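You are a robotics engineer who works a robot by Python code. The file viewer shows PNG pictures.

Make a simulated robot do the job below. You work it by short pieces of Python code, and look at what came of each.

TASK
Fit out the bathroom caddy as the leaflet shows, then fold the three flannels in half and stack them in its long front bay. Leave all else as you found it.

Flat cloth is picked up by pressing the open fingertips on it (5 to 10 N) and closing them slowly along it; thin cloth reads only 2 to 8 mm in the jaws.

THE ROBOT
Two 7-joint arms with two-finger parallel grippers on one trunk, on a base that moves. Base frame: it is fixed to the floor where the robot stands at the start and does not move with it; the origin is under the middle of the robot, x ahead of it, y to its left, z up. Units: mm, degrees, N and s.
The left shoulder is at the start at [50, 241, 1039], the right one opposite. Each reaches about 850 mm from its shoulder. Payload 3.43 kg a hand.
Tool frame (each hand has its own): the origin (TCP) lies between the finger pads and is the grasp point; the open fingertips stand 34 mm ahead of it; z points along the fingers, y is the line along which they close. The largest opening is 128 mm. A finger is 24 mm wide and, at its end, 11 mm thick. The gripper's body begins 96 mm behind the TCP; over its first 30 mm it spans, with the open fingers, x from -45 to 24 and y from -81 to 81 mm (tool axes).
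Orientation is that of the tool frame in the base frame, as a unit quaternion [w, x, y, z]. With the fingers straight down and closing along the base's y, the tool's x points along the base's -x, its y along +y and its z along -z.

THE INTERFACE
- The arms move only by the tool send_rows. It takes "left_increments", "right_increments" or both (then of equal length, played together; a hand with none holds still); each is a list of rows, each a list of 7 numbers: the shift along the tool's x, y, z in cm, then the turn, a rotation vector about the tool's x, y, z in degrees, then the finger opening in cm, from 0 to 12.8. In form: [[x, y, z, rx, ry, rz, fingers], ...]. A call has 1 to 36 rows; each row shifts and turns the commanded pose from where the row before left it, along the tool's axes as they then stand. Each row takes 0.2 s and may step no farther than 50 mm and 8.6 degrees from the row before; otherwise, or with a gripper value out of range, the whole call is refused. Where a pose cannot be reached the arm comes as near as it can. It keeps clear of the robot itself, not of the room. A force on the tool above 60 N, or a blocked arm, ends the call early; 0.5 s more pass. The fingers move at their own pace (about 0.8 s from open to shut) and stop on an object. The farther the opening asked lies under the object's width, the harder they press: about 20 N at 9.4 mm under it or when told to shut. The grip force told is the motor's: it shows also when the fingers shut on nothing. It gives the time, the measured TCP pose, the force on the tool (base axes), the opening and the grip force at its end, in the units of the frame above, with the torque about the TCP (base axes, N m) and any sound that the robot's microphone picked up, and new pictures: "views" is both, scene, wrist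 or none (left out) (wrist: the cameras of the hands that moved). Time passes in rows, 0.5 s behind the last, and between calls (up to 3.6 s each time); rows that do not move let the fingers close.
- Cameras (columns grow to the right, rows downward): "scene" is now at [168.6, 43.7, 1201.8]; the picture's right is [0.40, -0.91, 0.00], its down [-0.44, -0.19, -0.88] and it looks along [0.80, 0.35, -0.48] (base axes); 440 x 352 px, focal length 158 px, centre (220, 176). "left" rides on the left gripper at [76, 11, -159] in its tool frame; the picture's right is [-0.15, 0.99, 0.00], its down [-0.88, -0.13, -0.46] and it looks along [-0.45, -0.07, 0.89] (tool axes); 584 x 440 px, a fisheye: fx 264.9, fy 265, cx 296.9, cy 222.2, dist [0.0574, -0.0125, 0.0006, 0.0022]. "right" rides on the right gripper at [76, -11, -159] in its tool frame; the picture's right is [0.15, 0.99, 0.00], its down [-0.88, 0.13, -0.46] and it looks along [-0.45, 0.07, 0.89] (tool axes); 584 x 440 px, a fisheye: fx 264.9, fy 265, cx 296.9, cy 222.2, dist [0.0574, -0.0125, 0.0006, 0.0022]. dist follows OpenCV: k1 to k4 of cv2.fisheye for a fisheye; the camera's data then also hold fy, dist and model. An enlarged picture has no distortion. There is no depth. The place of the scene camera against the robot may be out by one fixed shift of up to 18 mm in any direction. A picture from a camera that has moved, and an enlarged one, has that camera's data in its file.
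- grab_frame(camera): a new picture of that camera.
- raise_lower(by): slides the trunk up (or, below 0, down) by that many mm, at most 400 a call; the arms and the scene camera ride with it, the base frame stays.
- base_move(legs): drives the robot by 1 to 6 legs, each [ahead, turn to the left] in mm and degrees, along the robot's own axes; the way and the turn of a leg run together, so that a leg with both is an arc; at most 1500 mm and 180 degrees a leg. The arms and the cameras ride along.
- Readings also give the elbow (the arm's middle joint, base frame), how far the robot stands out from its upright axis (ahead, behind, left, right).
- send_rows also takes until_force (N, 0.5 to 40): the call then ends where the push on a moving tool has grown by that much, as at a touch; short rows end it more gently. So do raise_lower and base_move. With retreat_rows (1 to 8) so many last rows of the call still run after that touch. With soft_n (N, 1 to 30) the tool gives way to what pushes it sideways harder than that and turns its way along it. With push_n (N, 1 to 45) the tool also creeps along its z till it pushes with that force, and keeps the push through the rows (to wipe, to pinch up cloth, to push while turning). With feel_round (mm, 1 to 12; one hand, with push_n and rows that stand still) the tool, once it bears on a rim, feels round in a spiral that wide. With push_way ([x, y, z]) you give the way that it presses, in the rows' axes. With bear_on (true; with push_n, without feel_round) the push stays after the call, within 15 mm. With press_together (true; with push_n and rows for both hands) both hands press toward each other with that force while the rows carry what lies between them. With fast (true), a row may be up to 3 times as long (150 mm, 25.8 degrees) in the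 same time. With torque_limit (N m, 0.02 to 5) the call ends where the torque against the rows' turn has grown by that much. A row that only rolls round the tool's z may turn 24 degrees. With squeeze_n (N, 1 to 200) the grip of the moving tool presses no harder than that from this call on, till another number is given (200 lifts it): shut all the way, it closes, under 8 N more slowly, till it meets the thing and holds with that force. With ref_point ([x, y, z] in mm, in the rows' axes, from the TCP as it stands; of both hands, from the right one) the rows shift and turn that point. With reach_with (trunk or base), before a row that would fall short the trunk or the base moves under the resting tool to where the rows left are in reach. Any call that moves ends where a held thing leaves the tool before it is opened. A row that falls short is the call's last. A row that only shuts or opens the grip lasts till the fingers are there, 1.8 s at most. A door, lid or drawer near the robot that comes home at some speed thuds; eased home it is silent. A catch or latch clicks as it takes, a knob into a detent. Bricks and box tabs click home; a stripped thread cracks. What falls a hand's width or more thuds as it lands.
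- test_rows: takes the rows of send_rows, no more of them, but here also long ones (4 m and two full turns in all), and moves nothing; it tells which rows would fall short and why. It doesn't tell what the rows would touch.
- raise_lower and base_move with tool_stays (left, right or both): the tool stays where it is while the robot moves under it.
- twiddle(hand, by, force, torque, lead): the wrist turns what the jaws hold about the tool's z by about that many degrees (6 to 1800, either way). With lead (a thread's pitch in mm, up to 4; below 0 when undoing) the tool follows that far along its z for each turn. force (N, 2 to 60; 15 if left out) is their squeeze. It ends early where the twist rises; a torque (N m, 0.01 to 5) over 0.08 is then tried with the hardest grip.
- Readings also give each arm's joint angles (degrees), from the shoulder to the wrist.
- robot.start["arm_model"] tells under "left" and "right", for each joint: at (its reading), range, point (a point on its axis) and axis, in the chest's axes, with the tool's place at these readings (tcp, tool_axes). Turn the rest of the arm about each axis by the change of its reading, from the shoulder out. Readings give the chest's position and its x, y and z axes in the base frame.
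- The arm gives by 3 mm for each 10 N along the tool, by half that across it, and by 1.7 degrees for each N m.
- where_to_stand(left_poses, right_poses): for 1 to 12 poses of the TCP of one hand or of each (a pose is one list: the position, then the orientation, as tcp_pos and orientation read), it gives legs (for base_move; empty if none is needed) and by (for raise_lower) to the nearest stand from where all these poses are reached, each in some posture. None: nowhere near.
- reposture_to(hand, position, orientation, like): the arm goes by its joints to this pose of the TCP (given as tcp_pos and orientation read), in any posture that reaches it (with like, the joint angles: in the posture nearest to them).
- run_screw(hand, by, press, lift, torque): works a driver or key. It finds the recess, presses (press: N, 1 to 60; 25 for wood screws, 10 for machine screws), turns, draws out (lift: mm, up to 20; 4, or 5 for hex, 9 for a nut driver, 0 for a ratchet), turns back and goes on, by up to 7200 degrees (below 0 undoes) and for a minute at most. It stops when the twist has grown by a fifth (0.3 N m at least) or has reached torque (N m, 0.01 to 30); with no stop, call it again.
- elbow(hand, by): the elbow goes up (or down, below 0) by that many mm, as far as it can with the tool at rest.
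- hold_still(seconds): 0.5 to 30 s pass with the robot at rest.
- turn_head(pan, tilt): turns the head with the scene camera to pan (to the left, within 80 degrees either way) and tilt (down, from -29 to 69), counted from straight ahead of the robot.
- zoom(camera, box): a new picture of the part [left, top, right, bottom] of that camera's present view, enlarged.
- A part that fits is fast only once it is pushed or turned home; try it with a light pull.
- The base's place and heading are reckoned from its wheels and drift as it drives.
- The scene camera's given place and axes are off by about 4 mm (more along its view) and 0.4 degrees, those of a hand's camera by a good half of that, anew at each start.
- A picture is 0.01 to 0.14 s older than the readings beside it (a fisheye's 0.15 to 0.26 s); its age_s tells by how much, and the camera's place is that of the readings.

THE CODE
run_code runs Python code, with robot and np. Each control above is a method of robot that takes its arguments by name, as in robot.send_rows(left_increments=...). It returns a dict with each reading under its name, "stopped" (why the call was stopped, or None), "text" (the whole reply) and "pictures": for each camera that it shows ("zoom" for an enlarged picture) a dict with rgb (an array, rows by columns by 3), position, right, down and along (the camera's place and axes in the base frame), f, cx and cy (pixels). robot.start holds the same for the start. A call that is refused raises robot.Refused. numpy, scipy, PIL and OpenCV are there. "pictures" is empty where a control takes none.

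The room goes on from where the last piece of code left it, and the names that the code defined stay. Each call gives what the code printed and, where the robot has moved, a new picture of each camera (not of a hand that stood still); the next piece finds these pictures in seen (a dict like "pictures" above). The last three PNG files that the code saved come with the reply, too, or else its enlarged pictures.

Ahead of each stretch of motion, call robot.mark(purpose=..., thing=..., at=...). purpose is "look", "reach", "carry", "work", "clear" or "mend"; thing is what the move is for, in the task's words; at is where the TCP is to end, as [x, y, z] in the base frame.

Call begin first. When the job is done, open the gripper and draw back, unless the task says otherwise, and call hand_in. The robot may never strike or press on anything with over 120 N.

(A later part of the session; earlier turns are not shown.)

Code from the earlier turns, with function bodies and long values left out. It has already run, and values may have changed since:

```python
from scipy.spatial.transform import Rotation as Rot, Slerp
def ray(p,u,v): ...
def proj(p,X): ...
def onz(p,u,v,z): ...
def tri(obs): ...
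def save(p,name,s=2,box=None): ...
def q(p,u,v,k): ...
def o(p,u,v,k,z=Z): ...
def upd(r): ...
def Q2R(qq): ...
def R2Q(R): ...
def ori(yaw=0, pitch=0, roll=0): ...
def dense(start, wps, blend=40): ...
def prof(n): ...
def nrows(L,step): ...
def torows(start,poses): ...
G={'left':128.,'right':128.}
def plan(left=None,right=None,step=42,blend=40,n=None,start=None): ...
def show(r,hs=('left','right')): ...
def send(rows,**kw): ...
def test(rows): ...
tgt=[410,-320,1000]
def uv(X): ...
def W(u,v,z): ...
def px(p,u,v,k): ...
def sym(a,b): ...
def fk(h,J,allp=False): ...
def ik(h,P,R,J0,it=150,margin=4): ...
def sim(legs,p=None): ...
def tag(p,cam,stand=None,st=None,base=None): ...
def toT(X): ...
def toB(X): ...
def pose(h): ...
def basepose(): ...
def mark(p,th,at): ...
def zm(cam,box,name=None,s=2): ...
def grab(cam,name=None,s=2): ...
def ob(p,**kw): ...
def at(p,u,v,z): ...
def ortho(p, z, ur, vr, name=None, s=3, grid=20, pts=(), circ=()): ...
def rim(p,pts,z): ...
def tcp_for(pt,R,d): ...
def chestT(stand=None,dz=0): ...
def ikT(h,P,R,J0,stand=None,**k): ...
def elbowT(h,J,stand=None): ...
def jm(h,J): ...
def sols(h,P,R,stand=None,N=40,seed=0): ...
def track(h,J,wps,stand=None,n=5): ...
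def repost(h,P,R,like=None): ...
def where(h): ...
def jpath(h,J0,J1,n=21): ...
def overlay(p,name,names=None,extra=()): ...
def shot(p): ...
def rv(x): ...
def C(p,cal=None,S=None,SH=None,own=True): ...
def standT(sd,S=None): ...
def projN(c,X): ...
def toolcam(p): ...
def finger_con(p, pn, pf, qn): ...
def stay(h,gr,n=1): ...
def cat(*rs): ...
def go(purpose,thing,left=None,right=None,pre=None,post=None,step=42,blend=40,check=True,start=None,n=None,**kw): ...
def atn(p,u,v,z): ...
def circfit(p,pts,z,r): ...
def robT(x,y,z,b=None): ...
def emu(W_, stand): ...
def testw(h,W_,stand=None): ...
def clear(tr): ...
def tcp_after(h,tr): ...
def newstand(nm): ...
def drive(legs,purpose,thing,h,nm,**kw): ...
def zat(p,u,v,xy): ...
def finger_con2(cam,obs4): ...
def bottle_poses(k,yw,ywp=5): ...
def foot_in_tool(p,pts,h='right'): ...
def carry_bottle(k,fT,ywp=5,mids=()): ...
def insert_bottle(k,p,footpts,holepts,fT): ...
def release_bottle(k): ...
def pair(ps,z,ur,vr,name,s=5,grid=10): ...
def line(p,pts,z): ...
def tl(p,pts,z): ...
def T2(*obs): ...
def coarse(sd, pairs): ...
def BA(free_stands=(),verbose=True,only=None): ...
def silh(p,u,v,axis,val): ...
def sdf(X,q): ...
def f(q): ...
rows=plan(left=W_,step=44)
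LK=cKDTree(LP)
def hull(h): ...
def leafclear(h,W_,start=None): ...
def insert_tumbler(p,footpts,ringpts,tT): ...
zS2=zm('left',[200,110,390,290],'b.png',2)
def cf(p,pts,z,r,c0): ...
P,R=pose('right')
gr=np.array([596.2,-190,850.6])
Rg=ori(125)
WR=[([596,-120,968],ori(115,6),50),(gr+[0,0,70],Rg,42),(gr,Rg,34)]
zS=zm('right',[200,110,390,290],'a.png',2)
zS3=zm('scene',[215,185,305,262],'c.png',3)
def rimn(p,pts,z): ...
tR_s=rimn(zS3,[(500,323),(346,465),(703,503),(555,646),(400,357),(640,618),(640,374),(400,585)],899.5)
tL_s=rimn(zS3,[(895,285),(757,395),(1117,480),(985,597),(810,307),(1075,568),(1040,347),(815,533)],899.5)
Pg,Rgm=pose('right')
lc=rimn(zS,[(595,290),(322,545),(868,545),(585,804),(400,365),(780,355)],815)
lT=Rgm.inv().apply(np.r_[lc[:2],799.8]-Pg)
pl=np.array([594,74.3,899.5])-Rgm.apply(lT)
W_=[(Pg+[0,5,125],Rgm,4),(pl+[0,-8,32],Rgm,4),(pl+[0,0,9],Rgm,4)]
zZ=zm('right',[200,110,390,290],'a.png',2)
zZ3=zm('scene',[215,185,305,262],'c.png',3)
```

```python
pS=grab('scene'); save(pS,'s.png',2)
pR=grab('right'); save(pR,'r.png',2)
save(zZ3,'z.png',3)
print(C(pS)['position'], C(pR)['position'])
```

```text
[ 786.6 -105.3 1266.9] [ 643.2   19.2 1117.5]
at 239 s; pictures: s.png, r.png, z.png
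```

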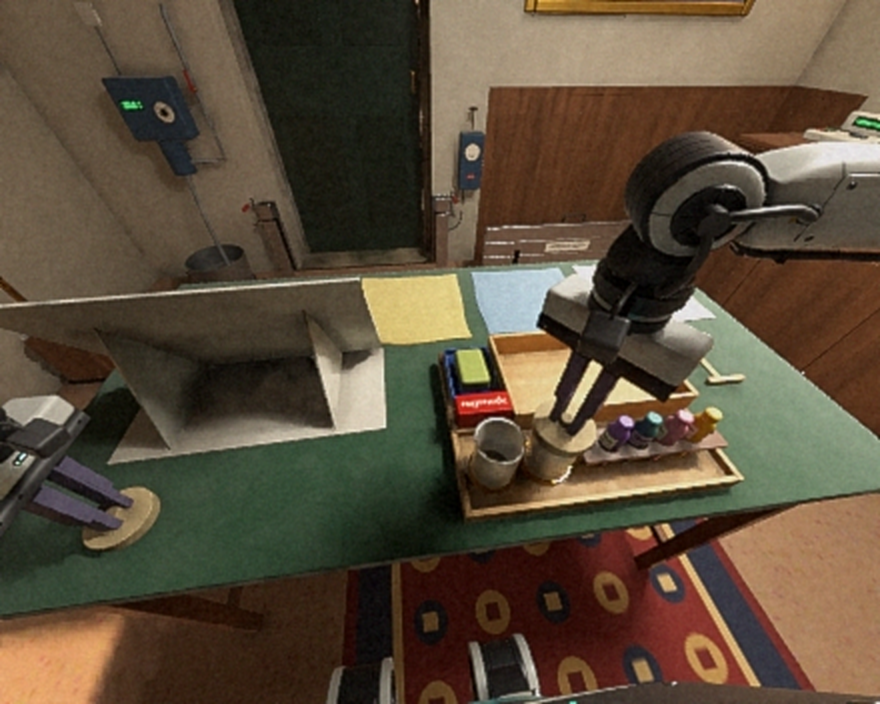

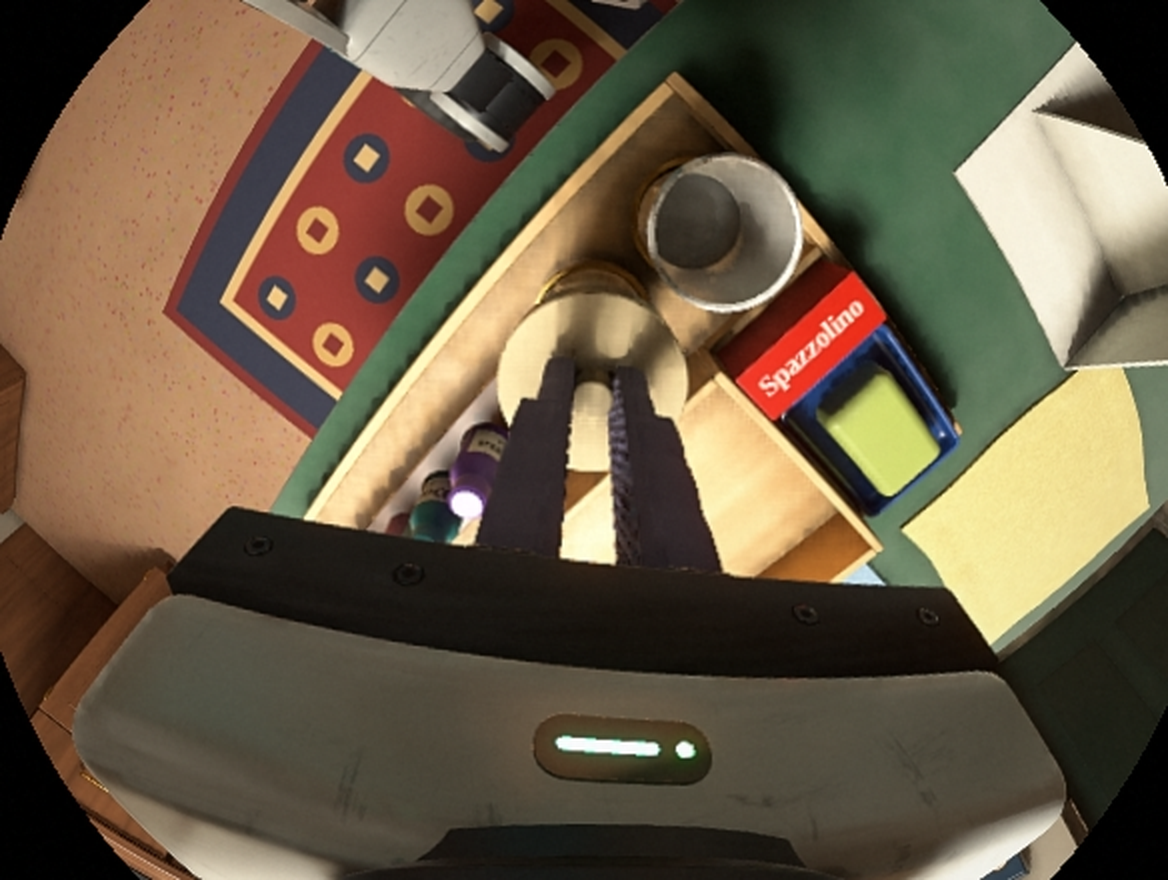

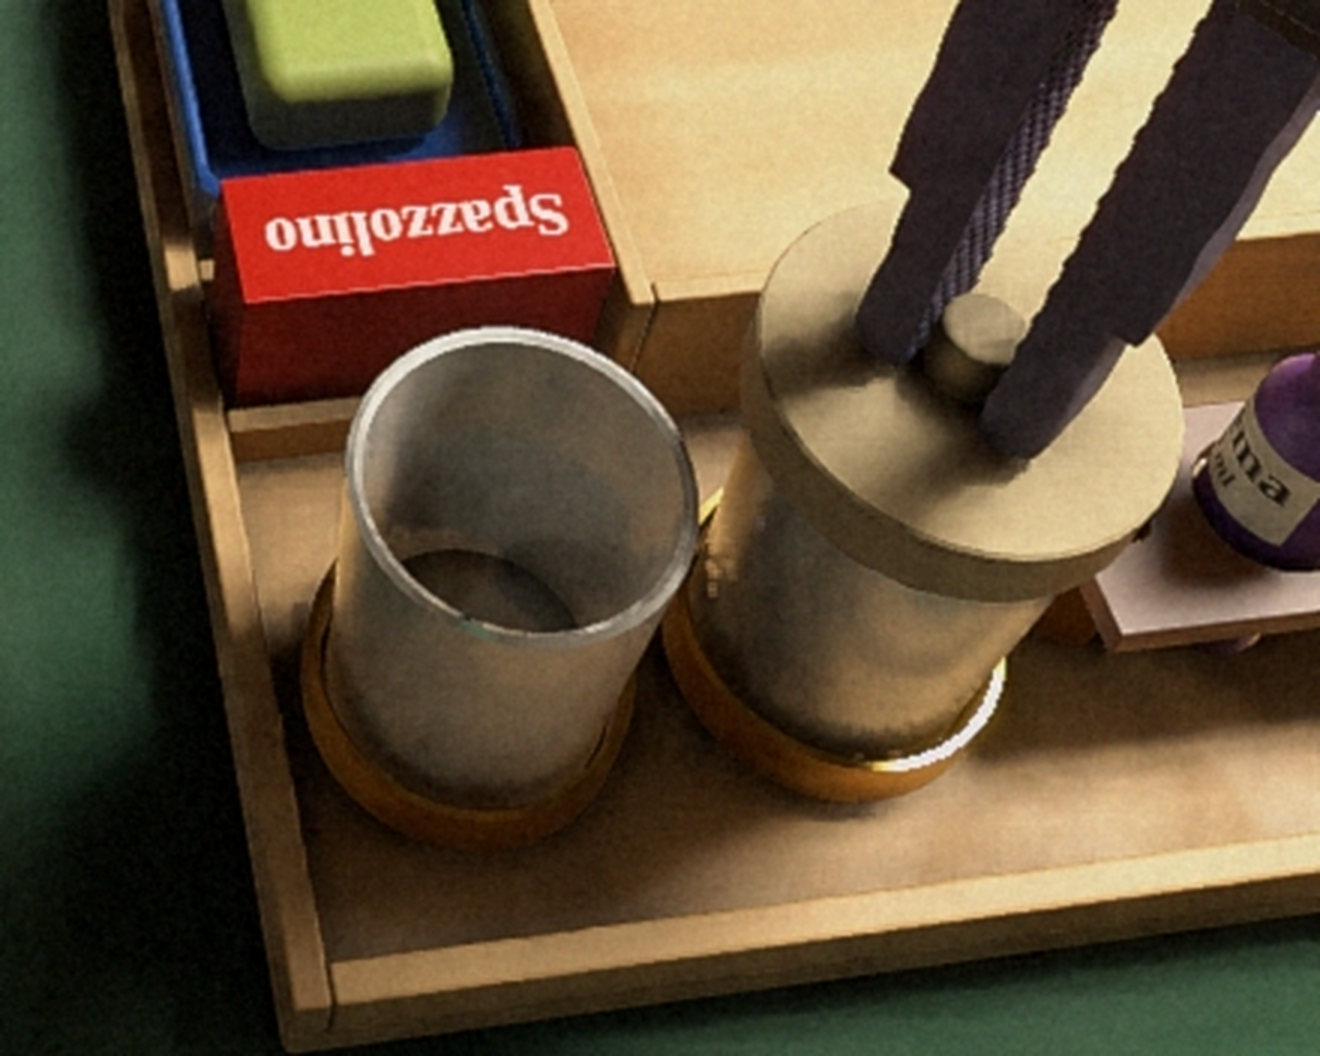

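```python
top=[(758,330),(800,440),(900,525),(1030,560),(1150,515),(1185,425),(860,205),(790,250)]
for z in (918,920,922,924,926): print(z, rimn(zZ3,top,z))
bot=[(742,390),(800,510),(900,580),(1000,600),(1090,578)]
for z in (905,907,909): print(z, rimn(zZ3,bot,z))
ot=[(346,470),(400,358),(490,326),(620,365),(698,500),(660,610),(555,645),(420,600)]
print(rimn(zZ3,ot,899.5), tR_s,tL_s)
# the right hand camera: outer tumbler and lid
print(zZ['k']); save(zZ,'z.png',zZ['k'])
```

```text
918 [594.   82.3  38.    0.2]
920 [595.1  81.2  37.8   0.2]
922 [596.2  80.1  37.6   0.2]
924 [597.3  79.1  37.3   0.2]
926 [598.4  78.   37.1   0.2]
905 [595.8  80.4  37.3   0.1]
907 [596.8  79.3  37.1   0.1]
909 [597.9  78.3  36.9   0.1]
[596.3  -0.3  32.8   0.3] [596.5  -0.3  33.    0.3] [597.6  79.   33.    0.4]
2
at 239 s; pictures: z.png
```

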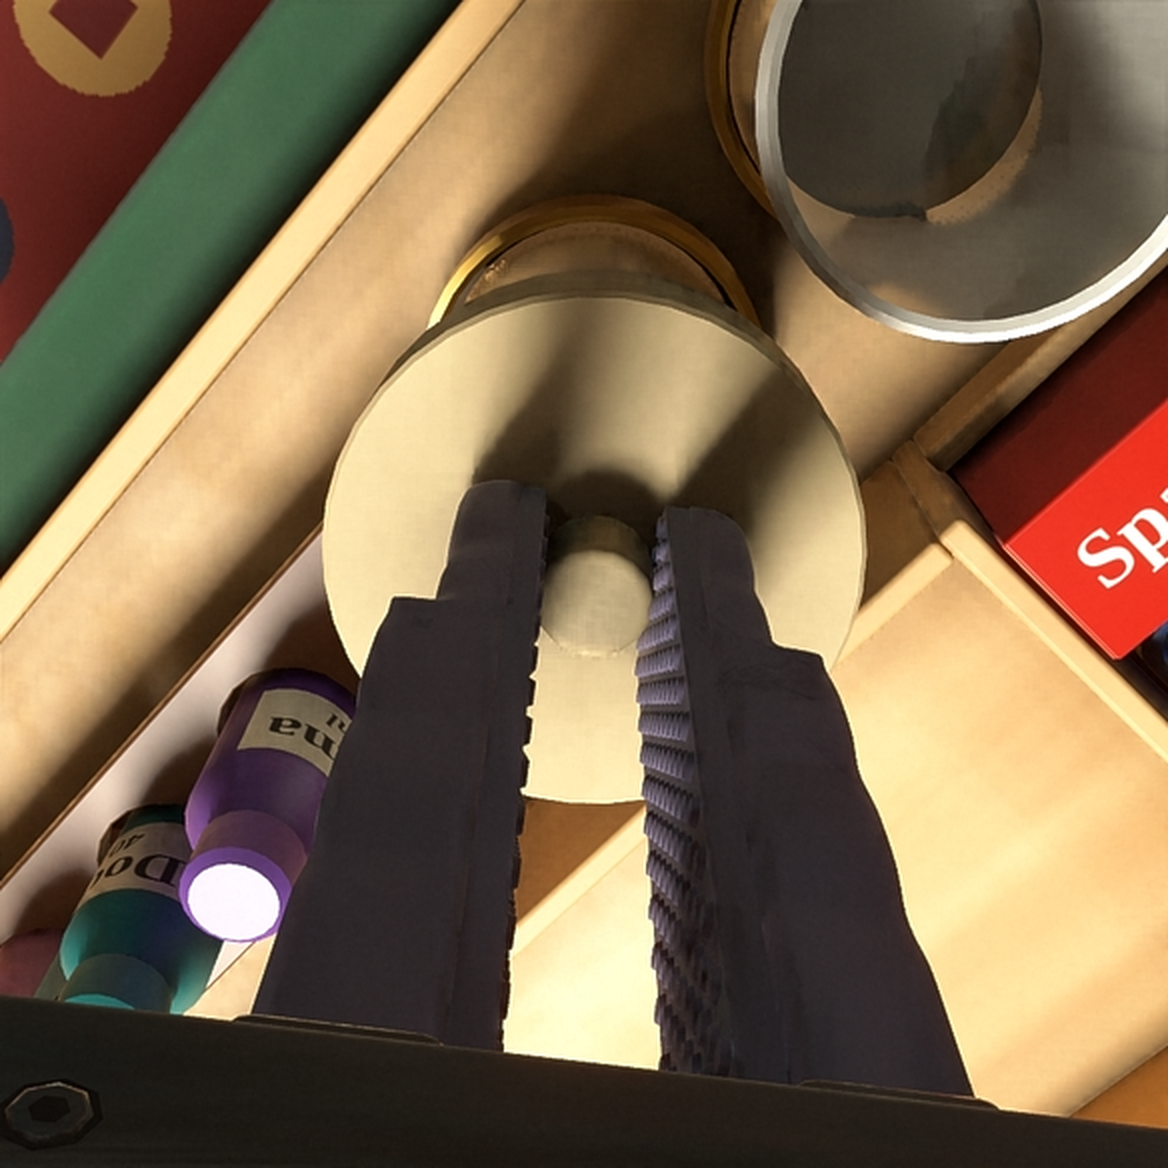

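```python
p,R=pose('right')
r=go('carry','lid on the inner tumbler',right=[(p+[0.7,-0.5,-4],R,4),(p+[0.7,-0.5,-24],R,4)],step=4,blend=2,until_force=5,views='both')
p,R=pose('right'); print('lid bottom',p+R.apply(lT))
z1=zm('scene',[225,185,310,253],'z.png',3)
```

```text
stopped: stopped in row 8 (right hand): the force on the tool changed by as much as was asked; the commanded pose now lies on the row's line, as far along as the tool got t 241.1 base [1508.7, 203.5, -157.4] chest [1508.9, 201.4, 1140.1]
right tcp [1107.3, 246.6, 936.8] q [-0.002, 0.958, -0.287, 0.001] F [0.4, 0.7, 3.1] Tq [-0.38, 0.09, 0.01] w 14.6 20.1 J [107.5, 52.5, -102.8, 126.8, -80.7, 85.0, -51.4] el [1099.0, 545.0, 1197.0]
  * right joints allow a turn about the tool's z of [220.0, -120.0]
  * stopped in row 8 (right hand) the force on the tool changed by as much as was asked; the commanded pose now lies on the row's line, as far along as the tool got
right T [592.4  76.3 936.8] yaw 124.6 pitch -0.0 ytilt -0.3 F [0.6 0.5 3.1]
lid bottom [594.4  74.8 886. ]
at 241 s; pictures: scene, right, z.png
```

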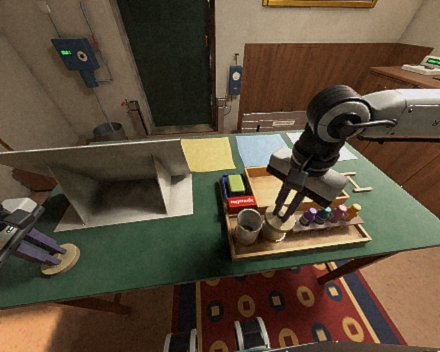

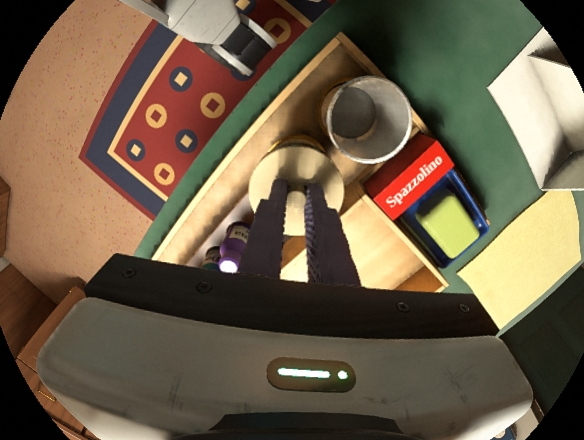

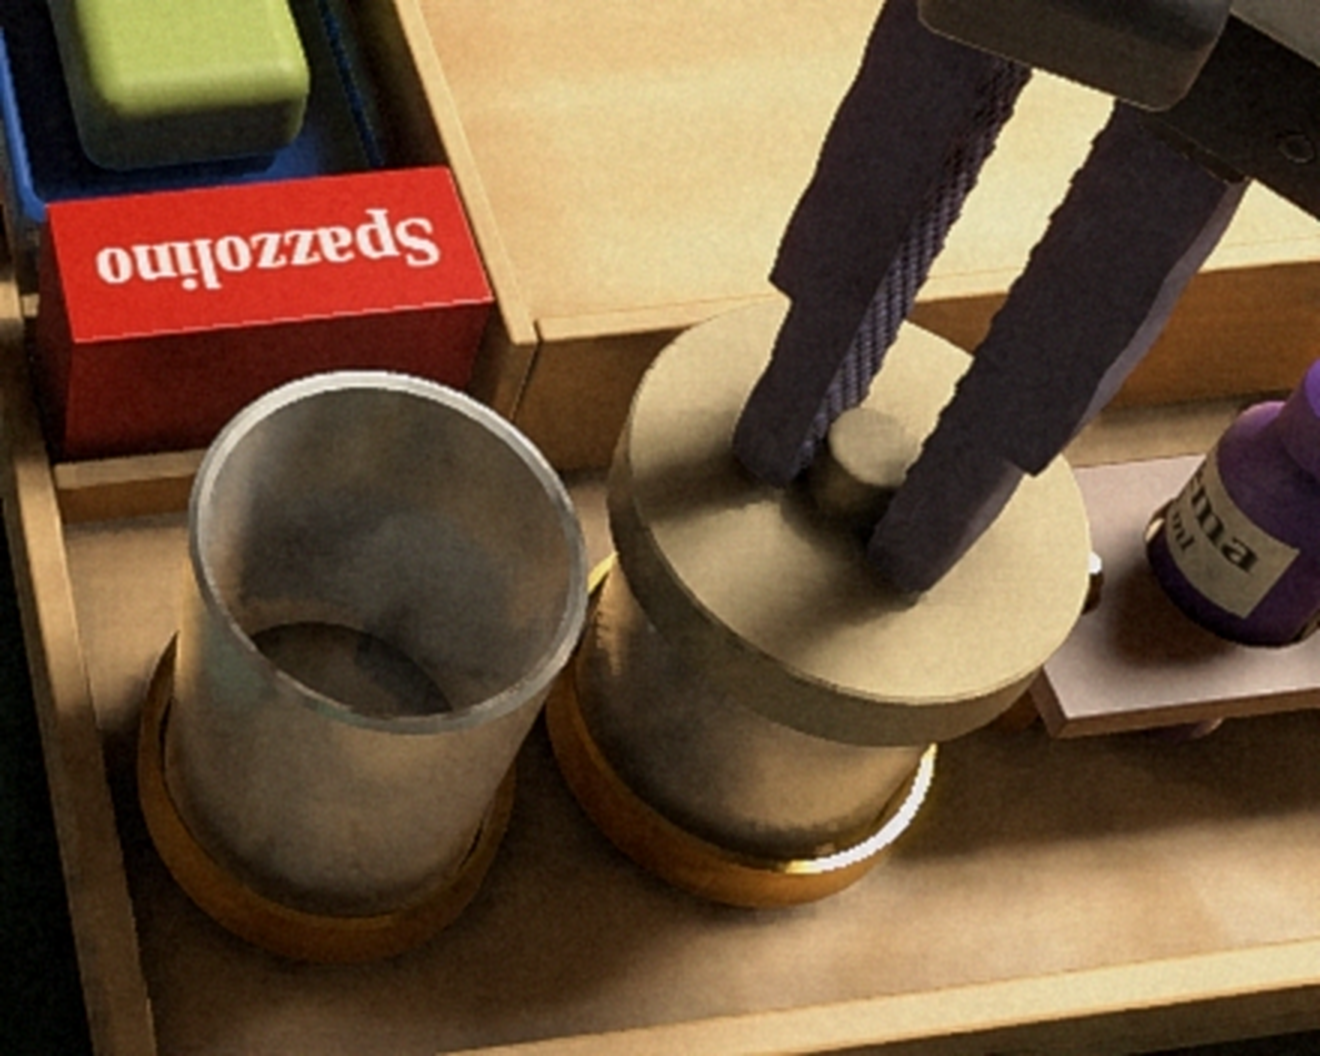

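```python
c2=rim(zS2,[(590,294),(319,540),(868,540),(595,809),(400,365),(790,365)],815); print(c2)
pL,RL=pose('left'); lT2=RL.inv().apply(np.array([c2[0],c2[1],799.9])-pL); print(lT2)
print(robT(400,-300,1060), robT(400,300,1060), basepose())
RL2=ori(270,0)
tgt=tcp_for([593.8,-6,915],RL2,lT2); print(tgt)
W=[(pL+[0,0,60],RL2,4),([600,-420,985],RL2,4),([598,-60,985],RL2,4),(tgt,RL2,4)]
print(leafclear('left',W)); print(testw('left',W))
pRr,RR=pose('right')
WR=[(pRr+[0,0,45],RR,45),(robT(400,-300,1060),ori(180,22),45)]
print(testw('right',WR))
save(zS2,'z.png',2)
```

```text
[ 596.4 -508.9   37.8    0.2]
[ 0.3  0.3 51.5]
[ 545.4  181.9 1060. ] [ 551.1 -418.1 1060. ] [ 948.2 -114.3 -179.5]
Traceback (most recent call last):
  File "code96", line 5, in <module>
    tgt=tcp_for([593.8,-6,915],RL2,lT2); print(tgt)
  File "code18", line 11, in tcp_for
    def tcp_for(pt,R,d): return np.array(pt,float)-R.apply([0,0,d])
                                                   ~~~~~~~^^^^^^^^^
ValueError: setting an array element with a sequence. The requested array has an inhomogeneous shape after 1 dimensions. The detected shape was (3,) + inhomogeneous part.
at 241 s; pictures: none, as the robot has not moved
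```

```python
tgt=np.array([593.8,-6,910])-RL2.apply(lT2); print(tgt)
WL=[(pL+[0,0,70],RL2,4),([602,-400,985],RL2,4),([597,-50,985],RL2,4),(tgt+[0,0,15],RL2,4),(tgt,RL2,4)]
print(leafclear('left',WL)); print(testw('left',WL))
WR=[(pRr+[0,0,60],RR,45),(robT(350,-380,1070),ori(90,0),45)]
print(testw('right',WR))
rows=cat({**stay('left',4,2),**stay('right',45,2)},plan(left=WL,right=WR,start={'left':(*pose('left'),4),'right':(*pose('right'),45)}))
print(len(rows['left_increments'])); print(robot.test_rows(**rows)['text'])
print(hull('left').min(0),hull('left').max(0))
```

```text
[593.5  -6.3 961.5]
(47, array([ 596.7, -494.1,  927.1]), array([ -45.,  -81., -130.]))
left hand would fall short: row 3, 4, 5 (row 3: the arm would meet the other arm; short by 12.0 mm and 0.0 degrees; the last pose is in reach with the trunk moved by 50.0 mm; with reach_with the robot looks for a place from which the rows are in reach)
Traceback (most recent call last):
  File "code97", line 4, in <module>
    WR=[(pRr+[0,0,60],RR,45),(robT(350,-380,1070),ori(90,0),45)]
         ^^^
NameError: name 'pRr' is not defined
at 241 s; pictures: scene
```

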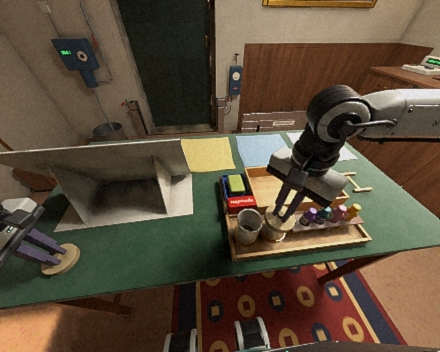

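```python
pRr,RR=pose('right')
WR=[(pRr+[0,0,60],RR,45),(robT(350,-380,1070),ori(90,0),45)]
print(testw('right',WR))
rows=cat({**stay('left',4,2),**stay('right',45,2)},plan(left=WL,right=WR,start={'left':(*pose('left'),4),'right':(*pose('right'),45)}))
print(len(rows['left_increments'])); print(robot.test_rows(**rows)['text'])
print(hull('left').min(0),hull('left').max(0))
```

```text
every row is in reach
19
every row is in reach
[ -65.  -81. -285.] [104.  81.  34.]
at 241 s; pictures: scene
```

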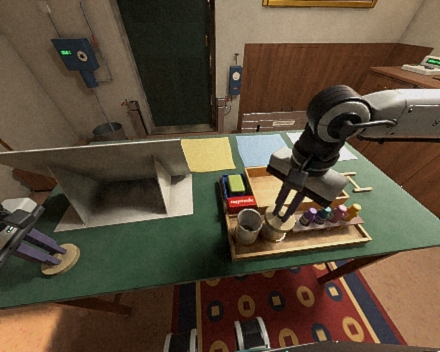

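```python
r=go('clear','lid on the inner tumbler',right=WR,pre=stay('right',45,2),start={'right':(*pose('right'),45)},views='none')
r=go('carry','lid for the outer tumbler',left=WL,views='both')
z1=zm('scene',[225,185,310,253],'z.png',3)
zL=zm('left',[215,95,385,265],'l.png',2)
```

```text
stopped: None t 244.2 base [1508.7, 203.5, -157.4] chest [1508.9, 201.4, 1140.3]
right tcp [1038.9, 419.6, 1069.9] q [0.002, 0.83, -0.558, 0.002] F [1.5, -1.0, -0.7] Tq [0.05, 0.1, 0.02] w 44.6 0.1 J [124.0, 77.7, -95.6, 112.9, -71.6, 112.0, -51.0] el [1188.0, 653.0, 1186.0]
  * right joints allow a turn about the tool's z of [220.0, -120.0]
right T [ 594.   262.4 1069.9] yaw 90.1 pitch -0.3 ytilt 0.1 F [ 1.  -1.5 -0.7]
stopped: None t 248.0 base [1508.7, 203.4, -157.4] chest [1508.8, 201.2, 1140.4]
left tcp [1139.6, 171.0, 961.2] q [0.001, 0.558, 0.83, 0.001] F [-0.2, -0.5, -0.6] Tq [-0.04, -0.12, 0.29] w 14.6 19.2 J [103.7, -6.6, -93.0, 86.7, -75.9, 86.3, 1.9] el [1260.0, -104.0, 1212.0]
  * left joints allow a turn about the tool's z of [170.0, -180.0]
left T [593.9  -5.9 961.2] yaw -89.9 pitch 0.0 ytilt 0.2 F [-0.4 -0.4 -0.6]
at 248 s; pictures: scene, right, left, z.png, l.png
```

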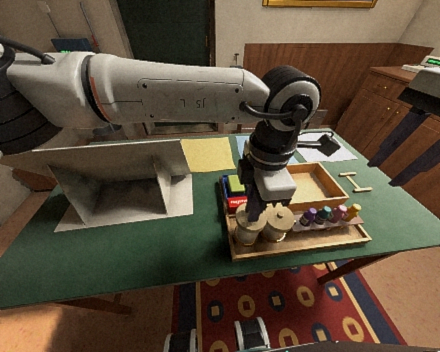

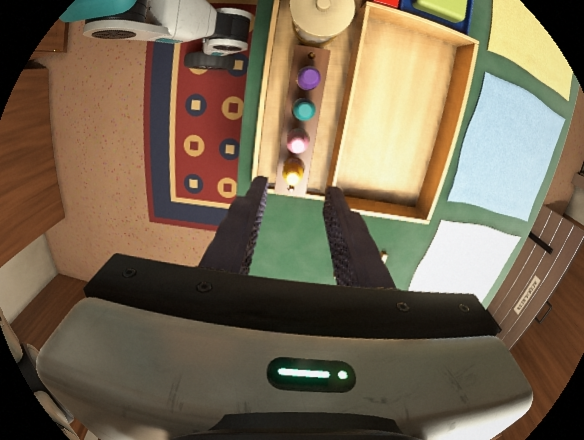

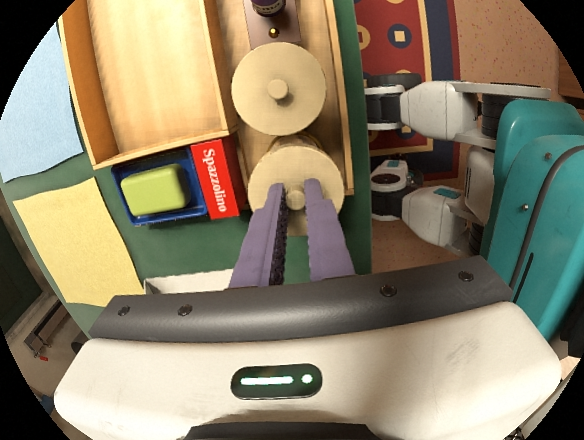

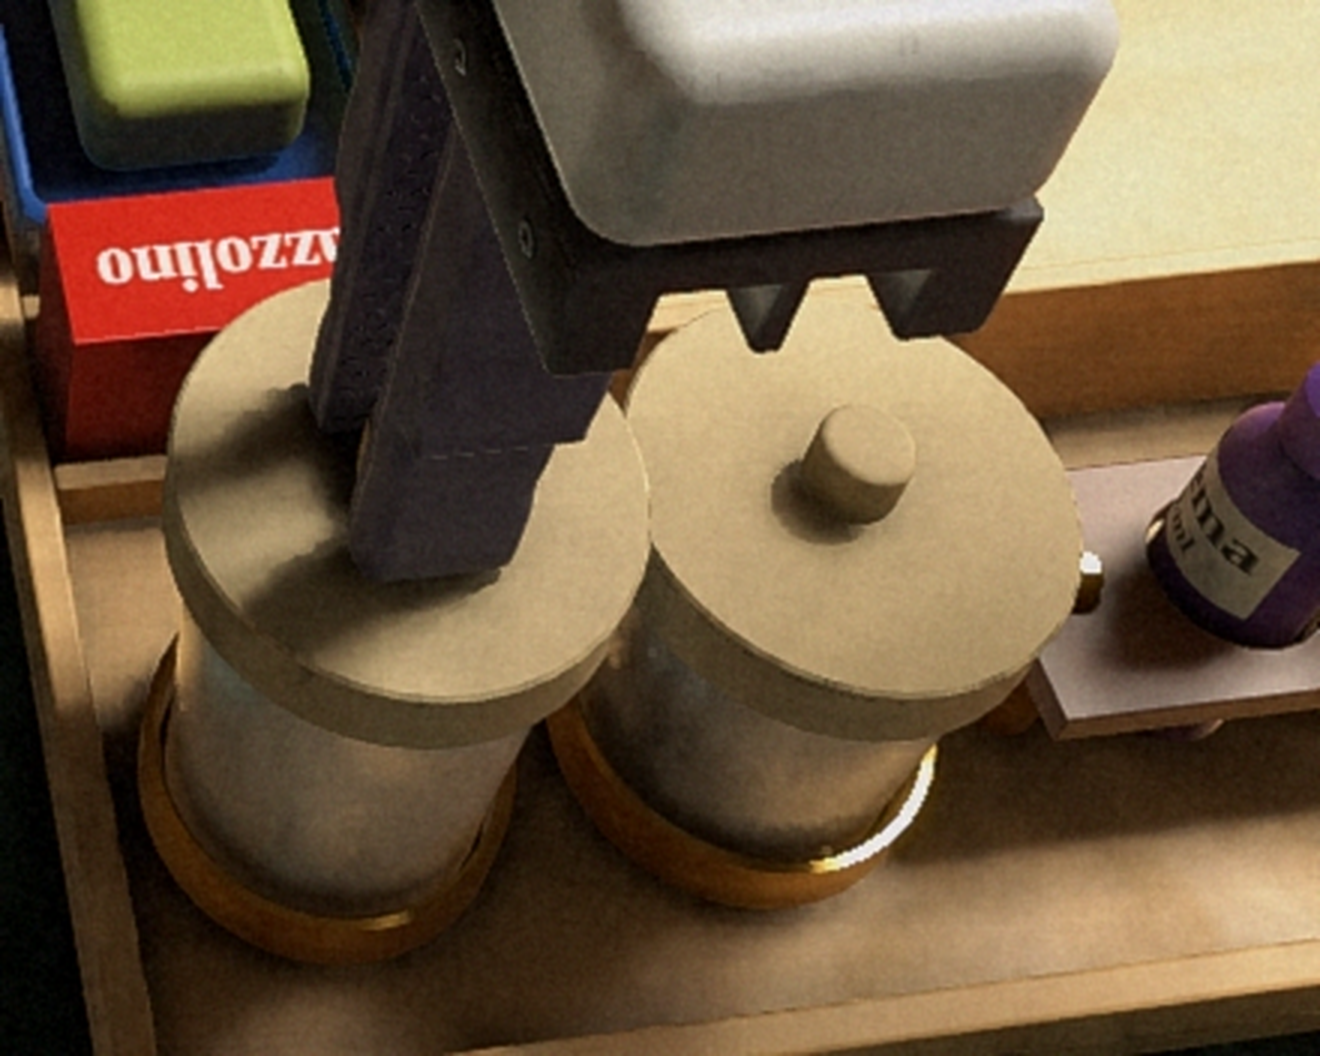

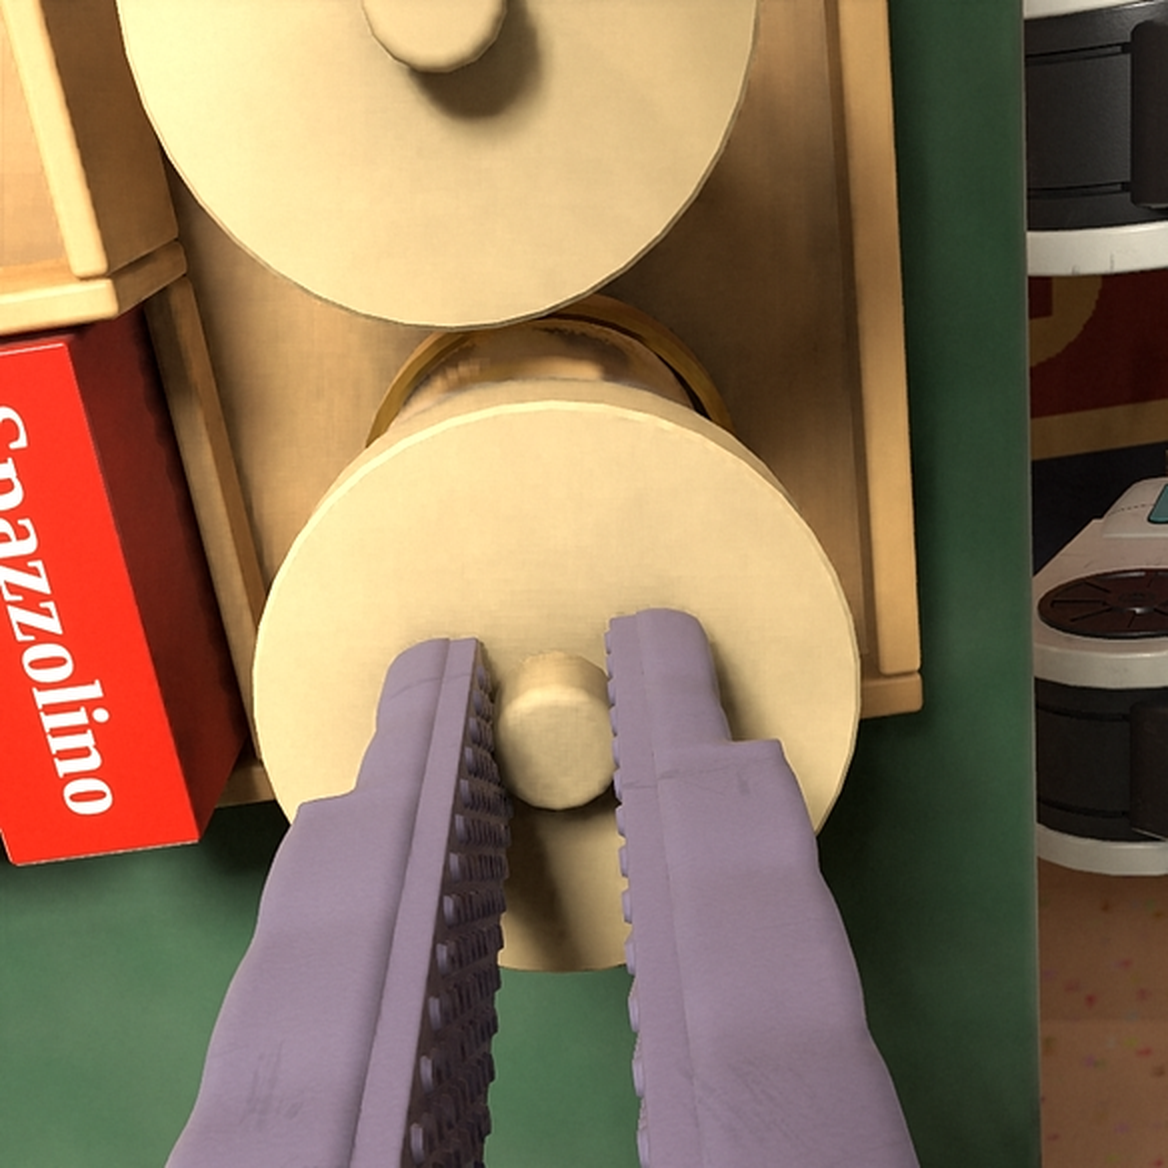

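```python
top=[(168,460),(195,360),(270,295),(200,560),(300,660),(420,698),(540,680),(630,595),(650,510),(610,395)]
for z in (922,924,926): print(z, rimn(z1,top,z))
print('lid1',rimn(z1,[(627,420),(700,318),(950,340),(1050,440),(1080,540),(1020,660),(880,695),(740,645),(655,545)],902.5))
print('left cam lid2',rim(zL,[(254,690),(330,490),(560,400),(790,490),(860,680),(560,970),(820,830)],924.7))
print('left cam lid1',rim(zL,[(120,10),(200,190),(330,300),(460,328),(600,295),(720,160),(758,10)],902.5))
print('tumbler',tR_s,tL_s)
```

```text
922 [596.4  -0.7  37.8   0.1]
924 [597.5  -1.3  37.6   0.1]
926 [598.6  -1.9  37.4   0.1]
lid1 [596.9  78.1  37.2   0.5]
left cam lid2 [594.3  -4.9  37.7   0.3]
left cam lid1 [592.4  74.5  36.7   0.4]
tumbler [596.5  -0.3  33.    0.3] [597.6  79.   33.    0.4]
at 248 s; pictures: none, as the robot has not moved
```

```python
p,R=pose('left')
r=go('carry','lid on the outer tumbler',left=[(p+[-0.9,0.2,-5],R,4),(p+[-0.9,0.2,-26],R,4)],step=4,blend=2,until_force=5,views='scene')
p,R=pose('left'); print('lid bottom',p+R.apply(lT2))
z1=zm('scene',[225,185,310,253],'z.png',3)
```

```text
stopped: stopped in row 9 (left hand): the force on the tool changed by as much as was asked; the commanded pose now lies on the row's line, as far along as the tool got t 250.6 base [1508.7, 203.5, -157.4] chest [1508.9, 201.4, 1140.4]
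left tcp [1138.5, 170.7, 937.5] q [0.002, 0.559, 0.829, 0.001] F [-0.6, 0.7, 0.5] Tq [-0.23, -0.09, 0.38] w 14.6 18.8 J [101.6, -6.8, -95.1, 87.2, -78.0, 84.2, 2.2] el [1257.0, -104.0, 1199.9]
  * left joints allow a turn about the tool's z of [170.0, -180.0]
  * stopped in row 9 (left hand) the force on the tool changed by as much as was asked; the commanded pose now lies on the row's line, as far along as the tool got
left T [592.8  -5.7 937.5] yaw -90.0 pitch 0.1 ytilt 0.2 F [-0.3  0.9  0.5]
lid bottom [593.3  -5.6 886. ]
at 251 s; pictures: scene, left, z.png
```

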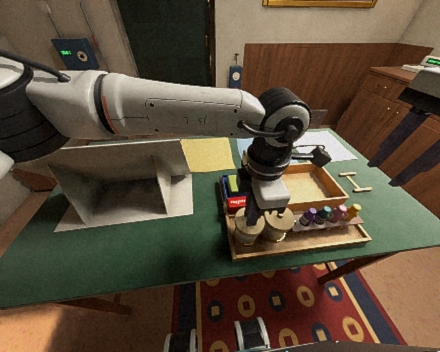

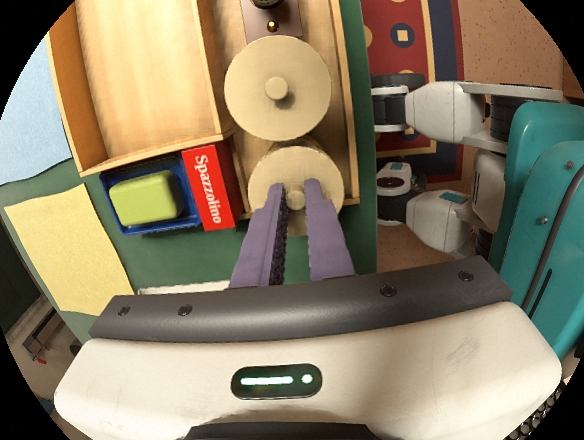

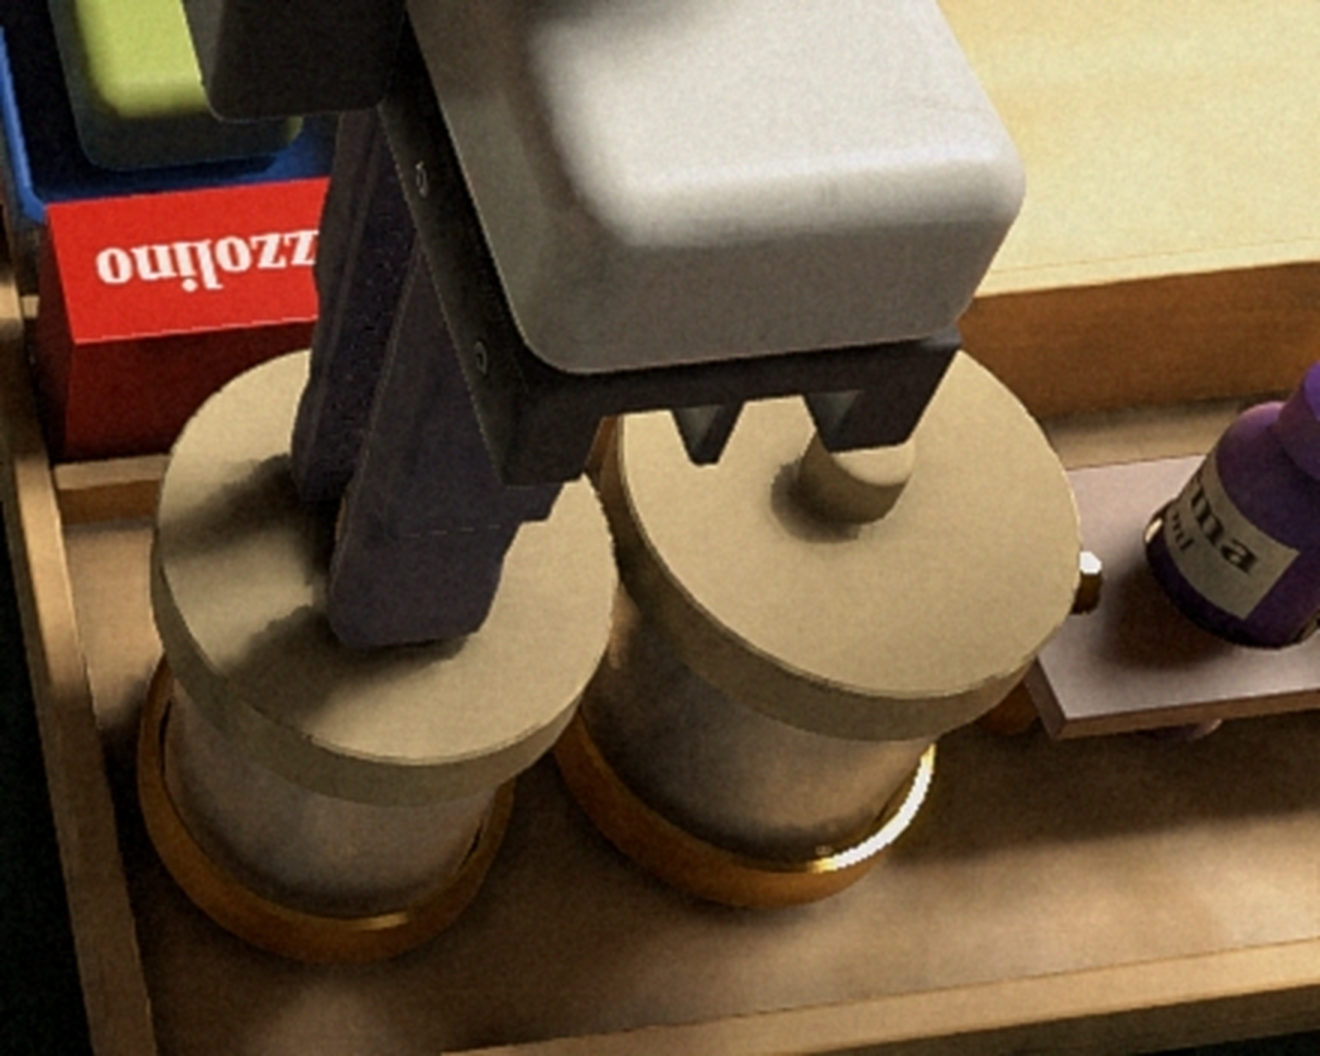

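```python
p,R=pose('left')
WL=[(p+[0,0,70],R,45),(robT(330,260,1075),ori(270,0),45)]
print(leafclear('left',WL))
r=go('clear','lid on the outer tumbler',left=WL,pre=stay('left',45,2),start={'left':(p,R,45)},views='both')
z1=zm('scene',[205,150,385,270],'z.png',3)
```

```text
(84, array([ 599.4,  -93.1, 1023.4]), array([-45., -81., -96.]))
stopped: None t 254.8 base [1508.7, 203.5, -157.4] chest [1508.8, 201.4, 1140.7]
left tcp [1304.4, -163.1, 1074.1] q [-0.003, 0.56, 0.829, -0.001] F [0.0, 0.8, -0.9] Tq [-0.23, 0.17, 0.07] w 45.6 0.1 J [110.9, 62.5, -77.9, 123.1, -64.2, 109.2, -24.6] el [1521.0, -343.0, 1202.0]
  * left joints allow a turn about the tool's z of [150.0, -200.0]
left T [ 621.2 -377.4 1074.1] yaw -90.1 pitch -0.2 ytilt -0.3 F [ 0.3  0.7 -0.9]
at 255 s; pictures: scene, left, z.png
```

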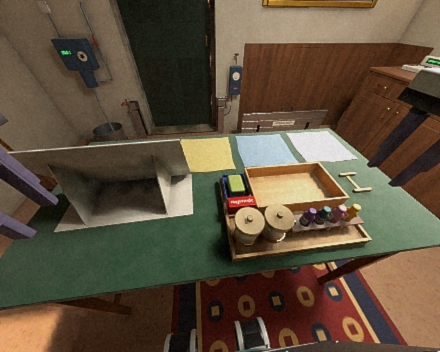

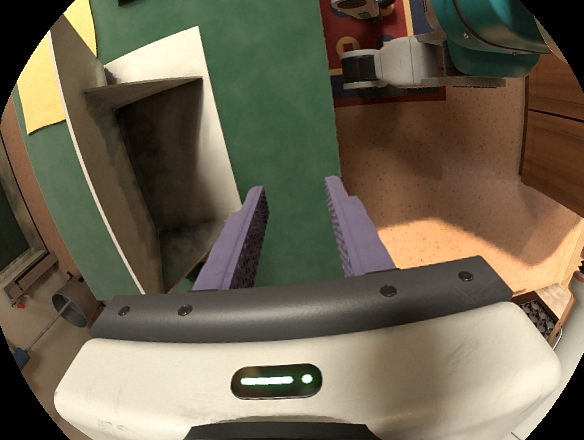

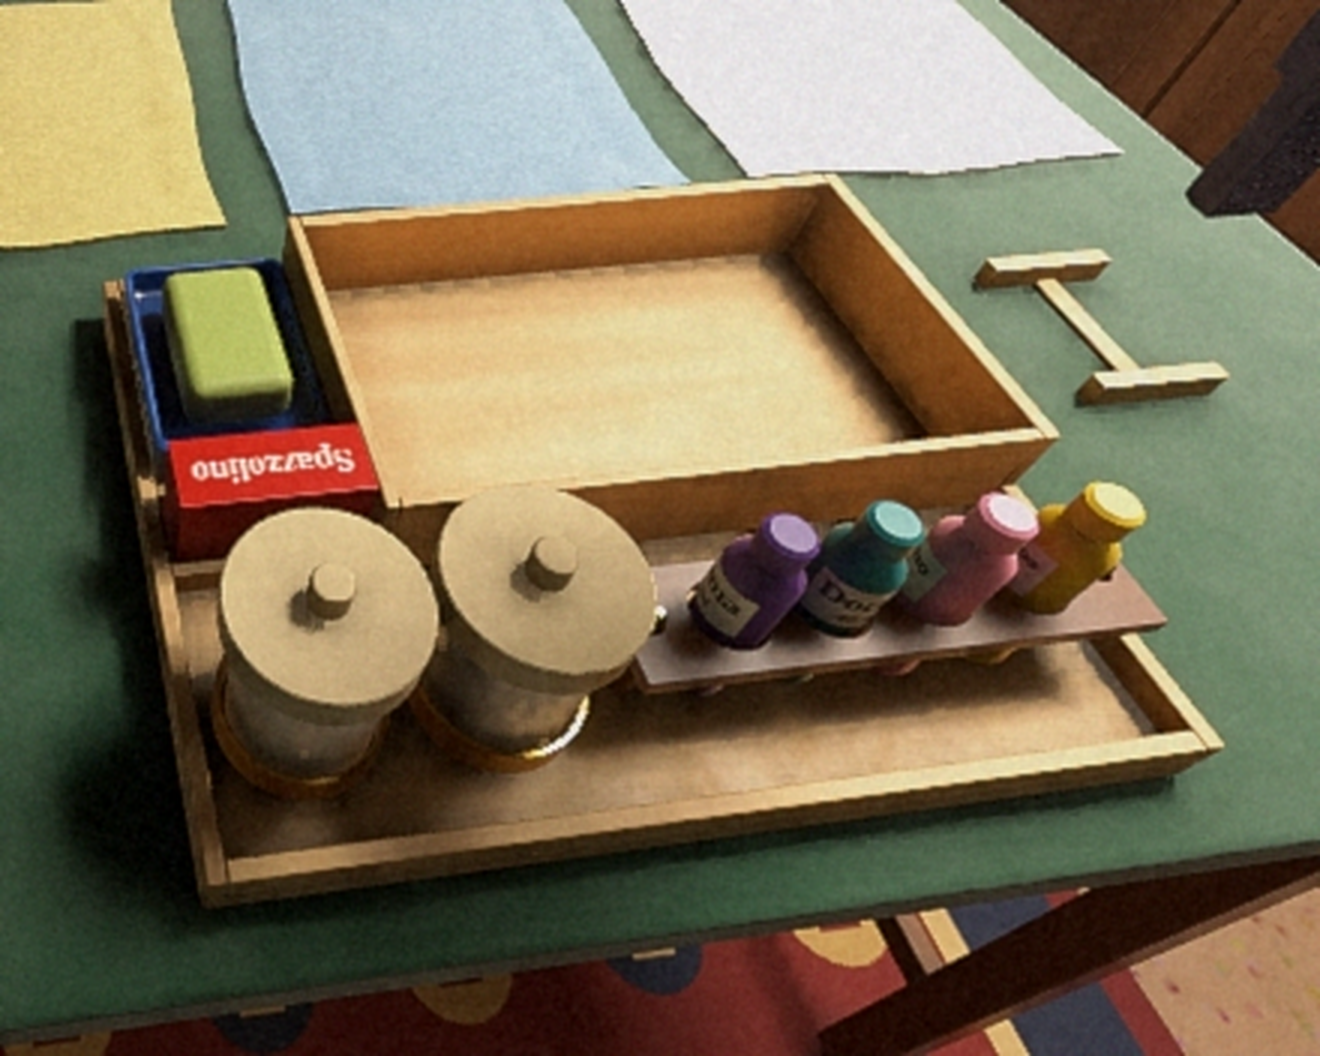

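```python
def hp(c,s,tilt=10,lean=0,yaw=0,g=45):
    # c: middle between the two fingertip pairs; s half distance; returns left and right TCP waypoints
    Rz=Rot.from_euler('z',yaw,degrees=True); Ry=Rot.from_euler('y',-lean,degrees=True); out=[]
    for sg in (1,-1):
        R=Rz*Ry*ori(90*sg,-tilt); tip=np.array(c,float)+Rz.apply([0,sg*s,0]); out.append((tip-R.apply([0,0,34]),R,g))
    return out
def testb(Ws,stand=None):
    kw={}
    for i,h in enumerate(('left','right')):
        W_=[w[i] for w in Ws]; W_=emu(W_,stand) if stand is not None else W_
        kw[h+'_increments']=torows((*pose(h),60),W_)
    return robot.test_rows(**kw)['text']
for s,t in ((100,0),(100,10),(90,10),(80,10),(80,15),(90,15),(70,20)):
    print(s,t,testb([hp([185,200,950],s,t),hp([185,200,803],s,t)],(-171,200,0,1140))[:200])
print(hp([185,200,803],90,10,15)[0][1].apply([0,0,1]))
```

```text
100 0 every row is in reach
100 10 every row is in reach
90 10 every row is in reach
80 10 every row is in reach
80 15 every row is in reach
90 15 every row is in reach
70 20 every row is in reach
[ 0.3 -0.2 -1. ]
at 255 s; pictures: scene
```

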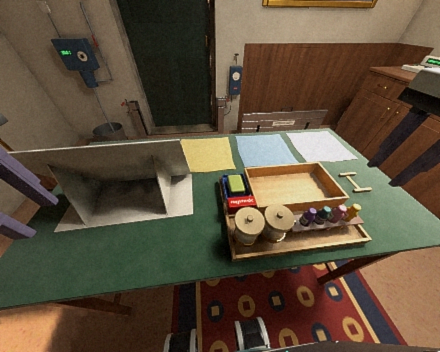

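```python
for s,t in ((90,0),(80,0),(70,0),(60,10)):
    print(s,t,testb([hp([185,200,950],s,t),hp([185,200,803],s,t)],(-171,200,0,1140))[:160])
for sd in ((-171,205,0,1140),(-150,205,0,1140),(-171,205,0,1080)):
  print(sd)
  for vc in (-90,215,512):
    Ws=[hp([185,vc,900],88),hp([185,vc,803],88),hp([185,vc,980],88),hp([300,191,1010],88,10,10),hp([515,191,1000],88,10,20),hp([515,191,930],88,10,20),hp([400,191,822],88,10,5),hp([400,191,950],88,10,5)]
    print(vc,testb(Ws,sd)[:420])
```

```text
90 0 every row is in reach
80 0 every row is in reach
70 0 every row is in reach
60 10 every row is in reach
(-171, 205, 0, 1140)
-90 every row is in reach
215 every row is in reach
512 right hand would fall short: row 3 (row 3: the arm would meet the robot's body; short by 19.0 mm and 0.0 degrees; another posture of the arm reaches the last pose; with reach_with the robot looks for a place from which the rows are in reach)
(-150, 205, 0, 1140)
-90 every row is in reach
215 every row is in reach
512 right hand would fall short: row 3 (row 3: the arm would meet the robot's body; short by 11.0 mm and 0.0 degrees; another posture of the arm reaches the last pose; with reach_with the robot looks for a place from which the rows are in reach)
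(-171, 205, 0, 1080)
-90 left hand would fall short: row 3 (row 3: the arm would meet the robot's body; short by 22.0 mm and 0.0 degrees; another posture of the arm reaches the last pose; with reach_with the robot looks for a place from which the rows are in reach)
215 every row is in reach
512 right hand would fall short: row 3 (row 3: the arm would meet the robot's body; short by 84.0 mm and 0.0 degrees; another posture of the arm reaches the last pose; with reach_with the robot looks for a place from which the rows are in reach)
at 255 s; pictures: scene
```

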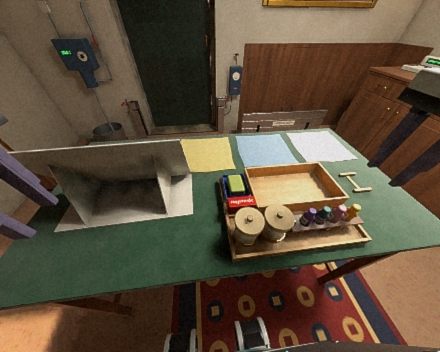

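```python
legs=[[-150,-90.5],[880,0],[550,90],[330,0]]
tr=sim(legs); print(tr[49],tr[99],tr[149],tr[-1],clear(tr).min())
# left hand against the leaflet on the way
b0=basepose(); Hh=pose('left')[1].apply(hull('left'))+pose('left')[0]
best=1e9
for b in tr[:100]:
    Rz=Rot.from_euler('z',b[2]-b0[2],degrees=True); P=Rz.apply(Hh-[b0[0],b0[1],0])+[b[0],b[1],0]; best=min(best,LK.query(P)[0].min())
print('leaflet',best)
if best>50 and clear(tr).min()>255:
    mark('look','way to the flannels',pose('left')[0]); upd(robot.turn_head(pan=70,tilt=40))
    r=drive(legs,'reach','flannels','left','E2')
    pE=grab('scene'); save(pE,'s.png',3)
```

```text
[1044.1 -209.2 -270. ] [1043.4  670.8 -270. ] [ 693.  1020.7 -180. ] [ 363.  1020.4 -180. ] 271.2230769095837
leaflet 69.30508011620589
stopped: None t 271.1 base [499.6, 993.8, -157.1] chest [503.0, 994.8, 1140.7]
  * cut short leg 3
[ 309.8  997.1 -179.2]
at 271 s; pictures: scene, right, left, s.png
```

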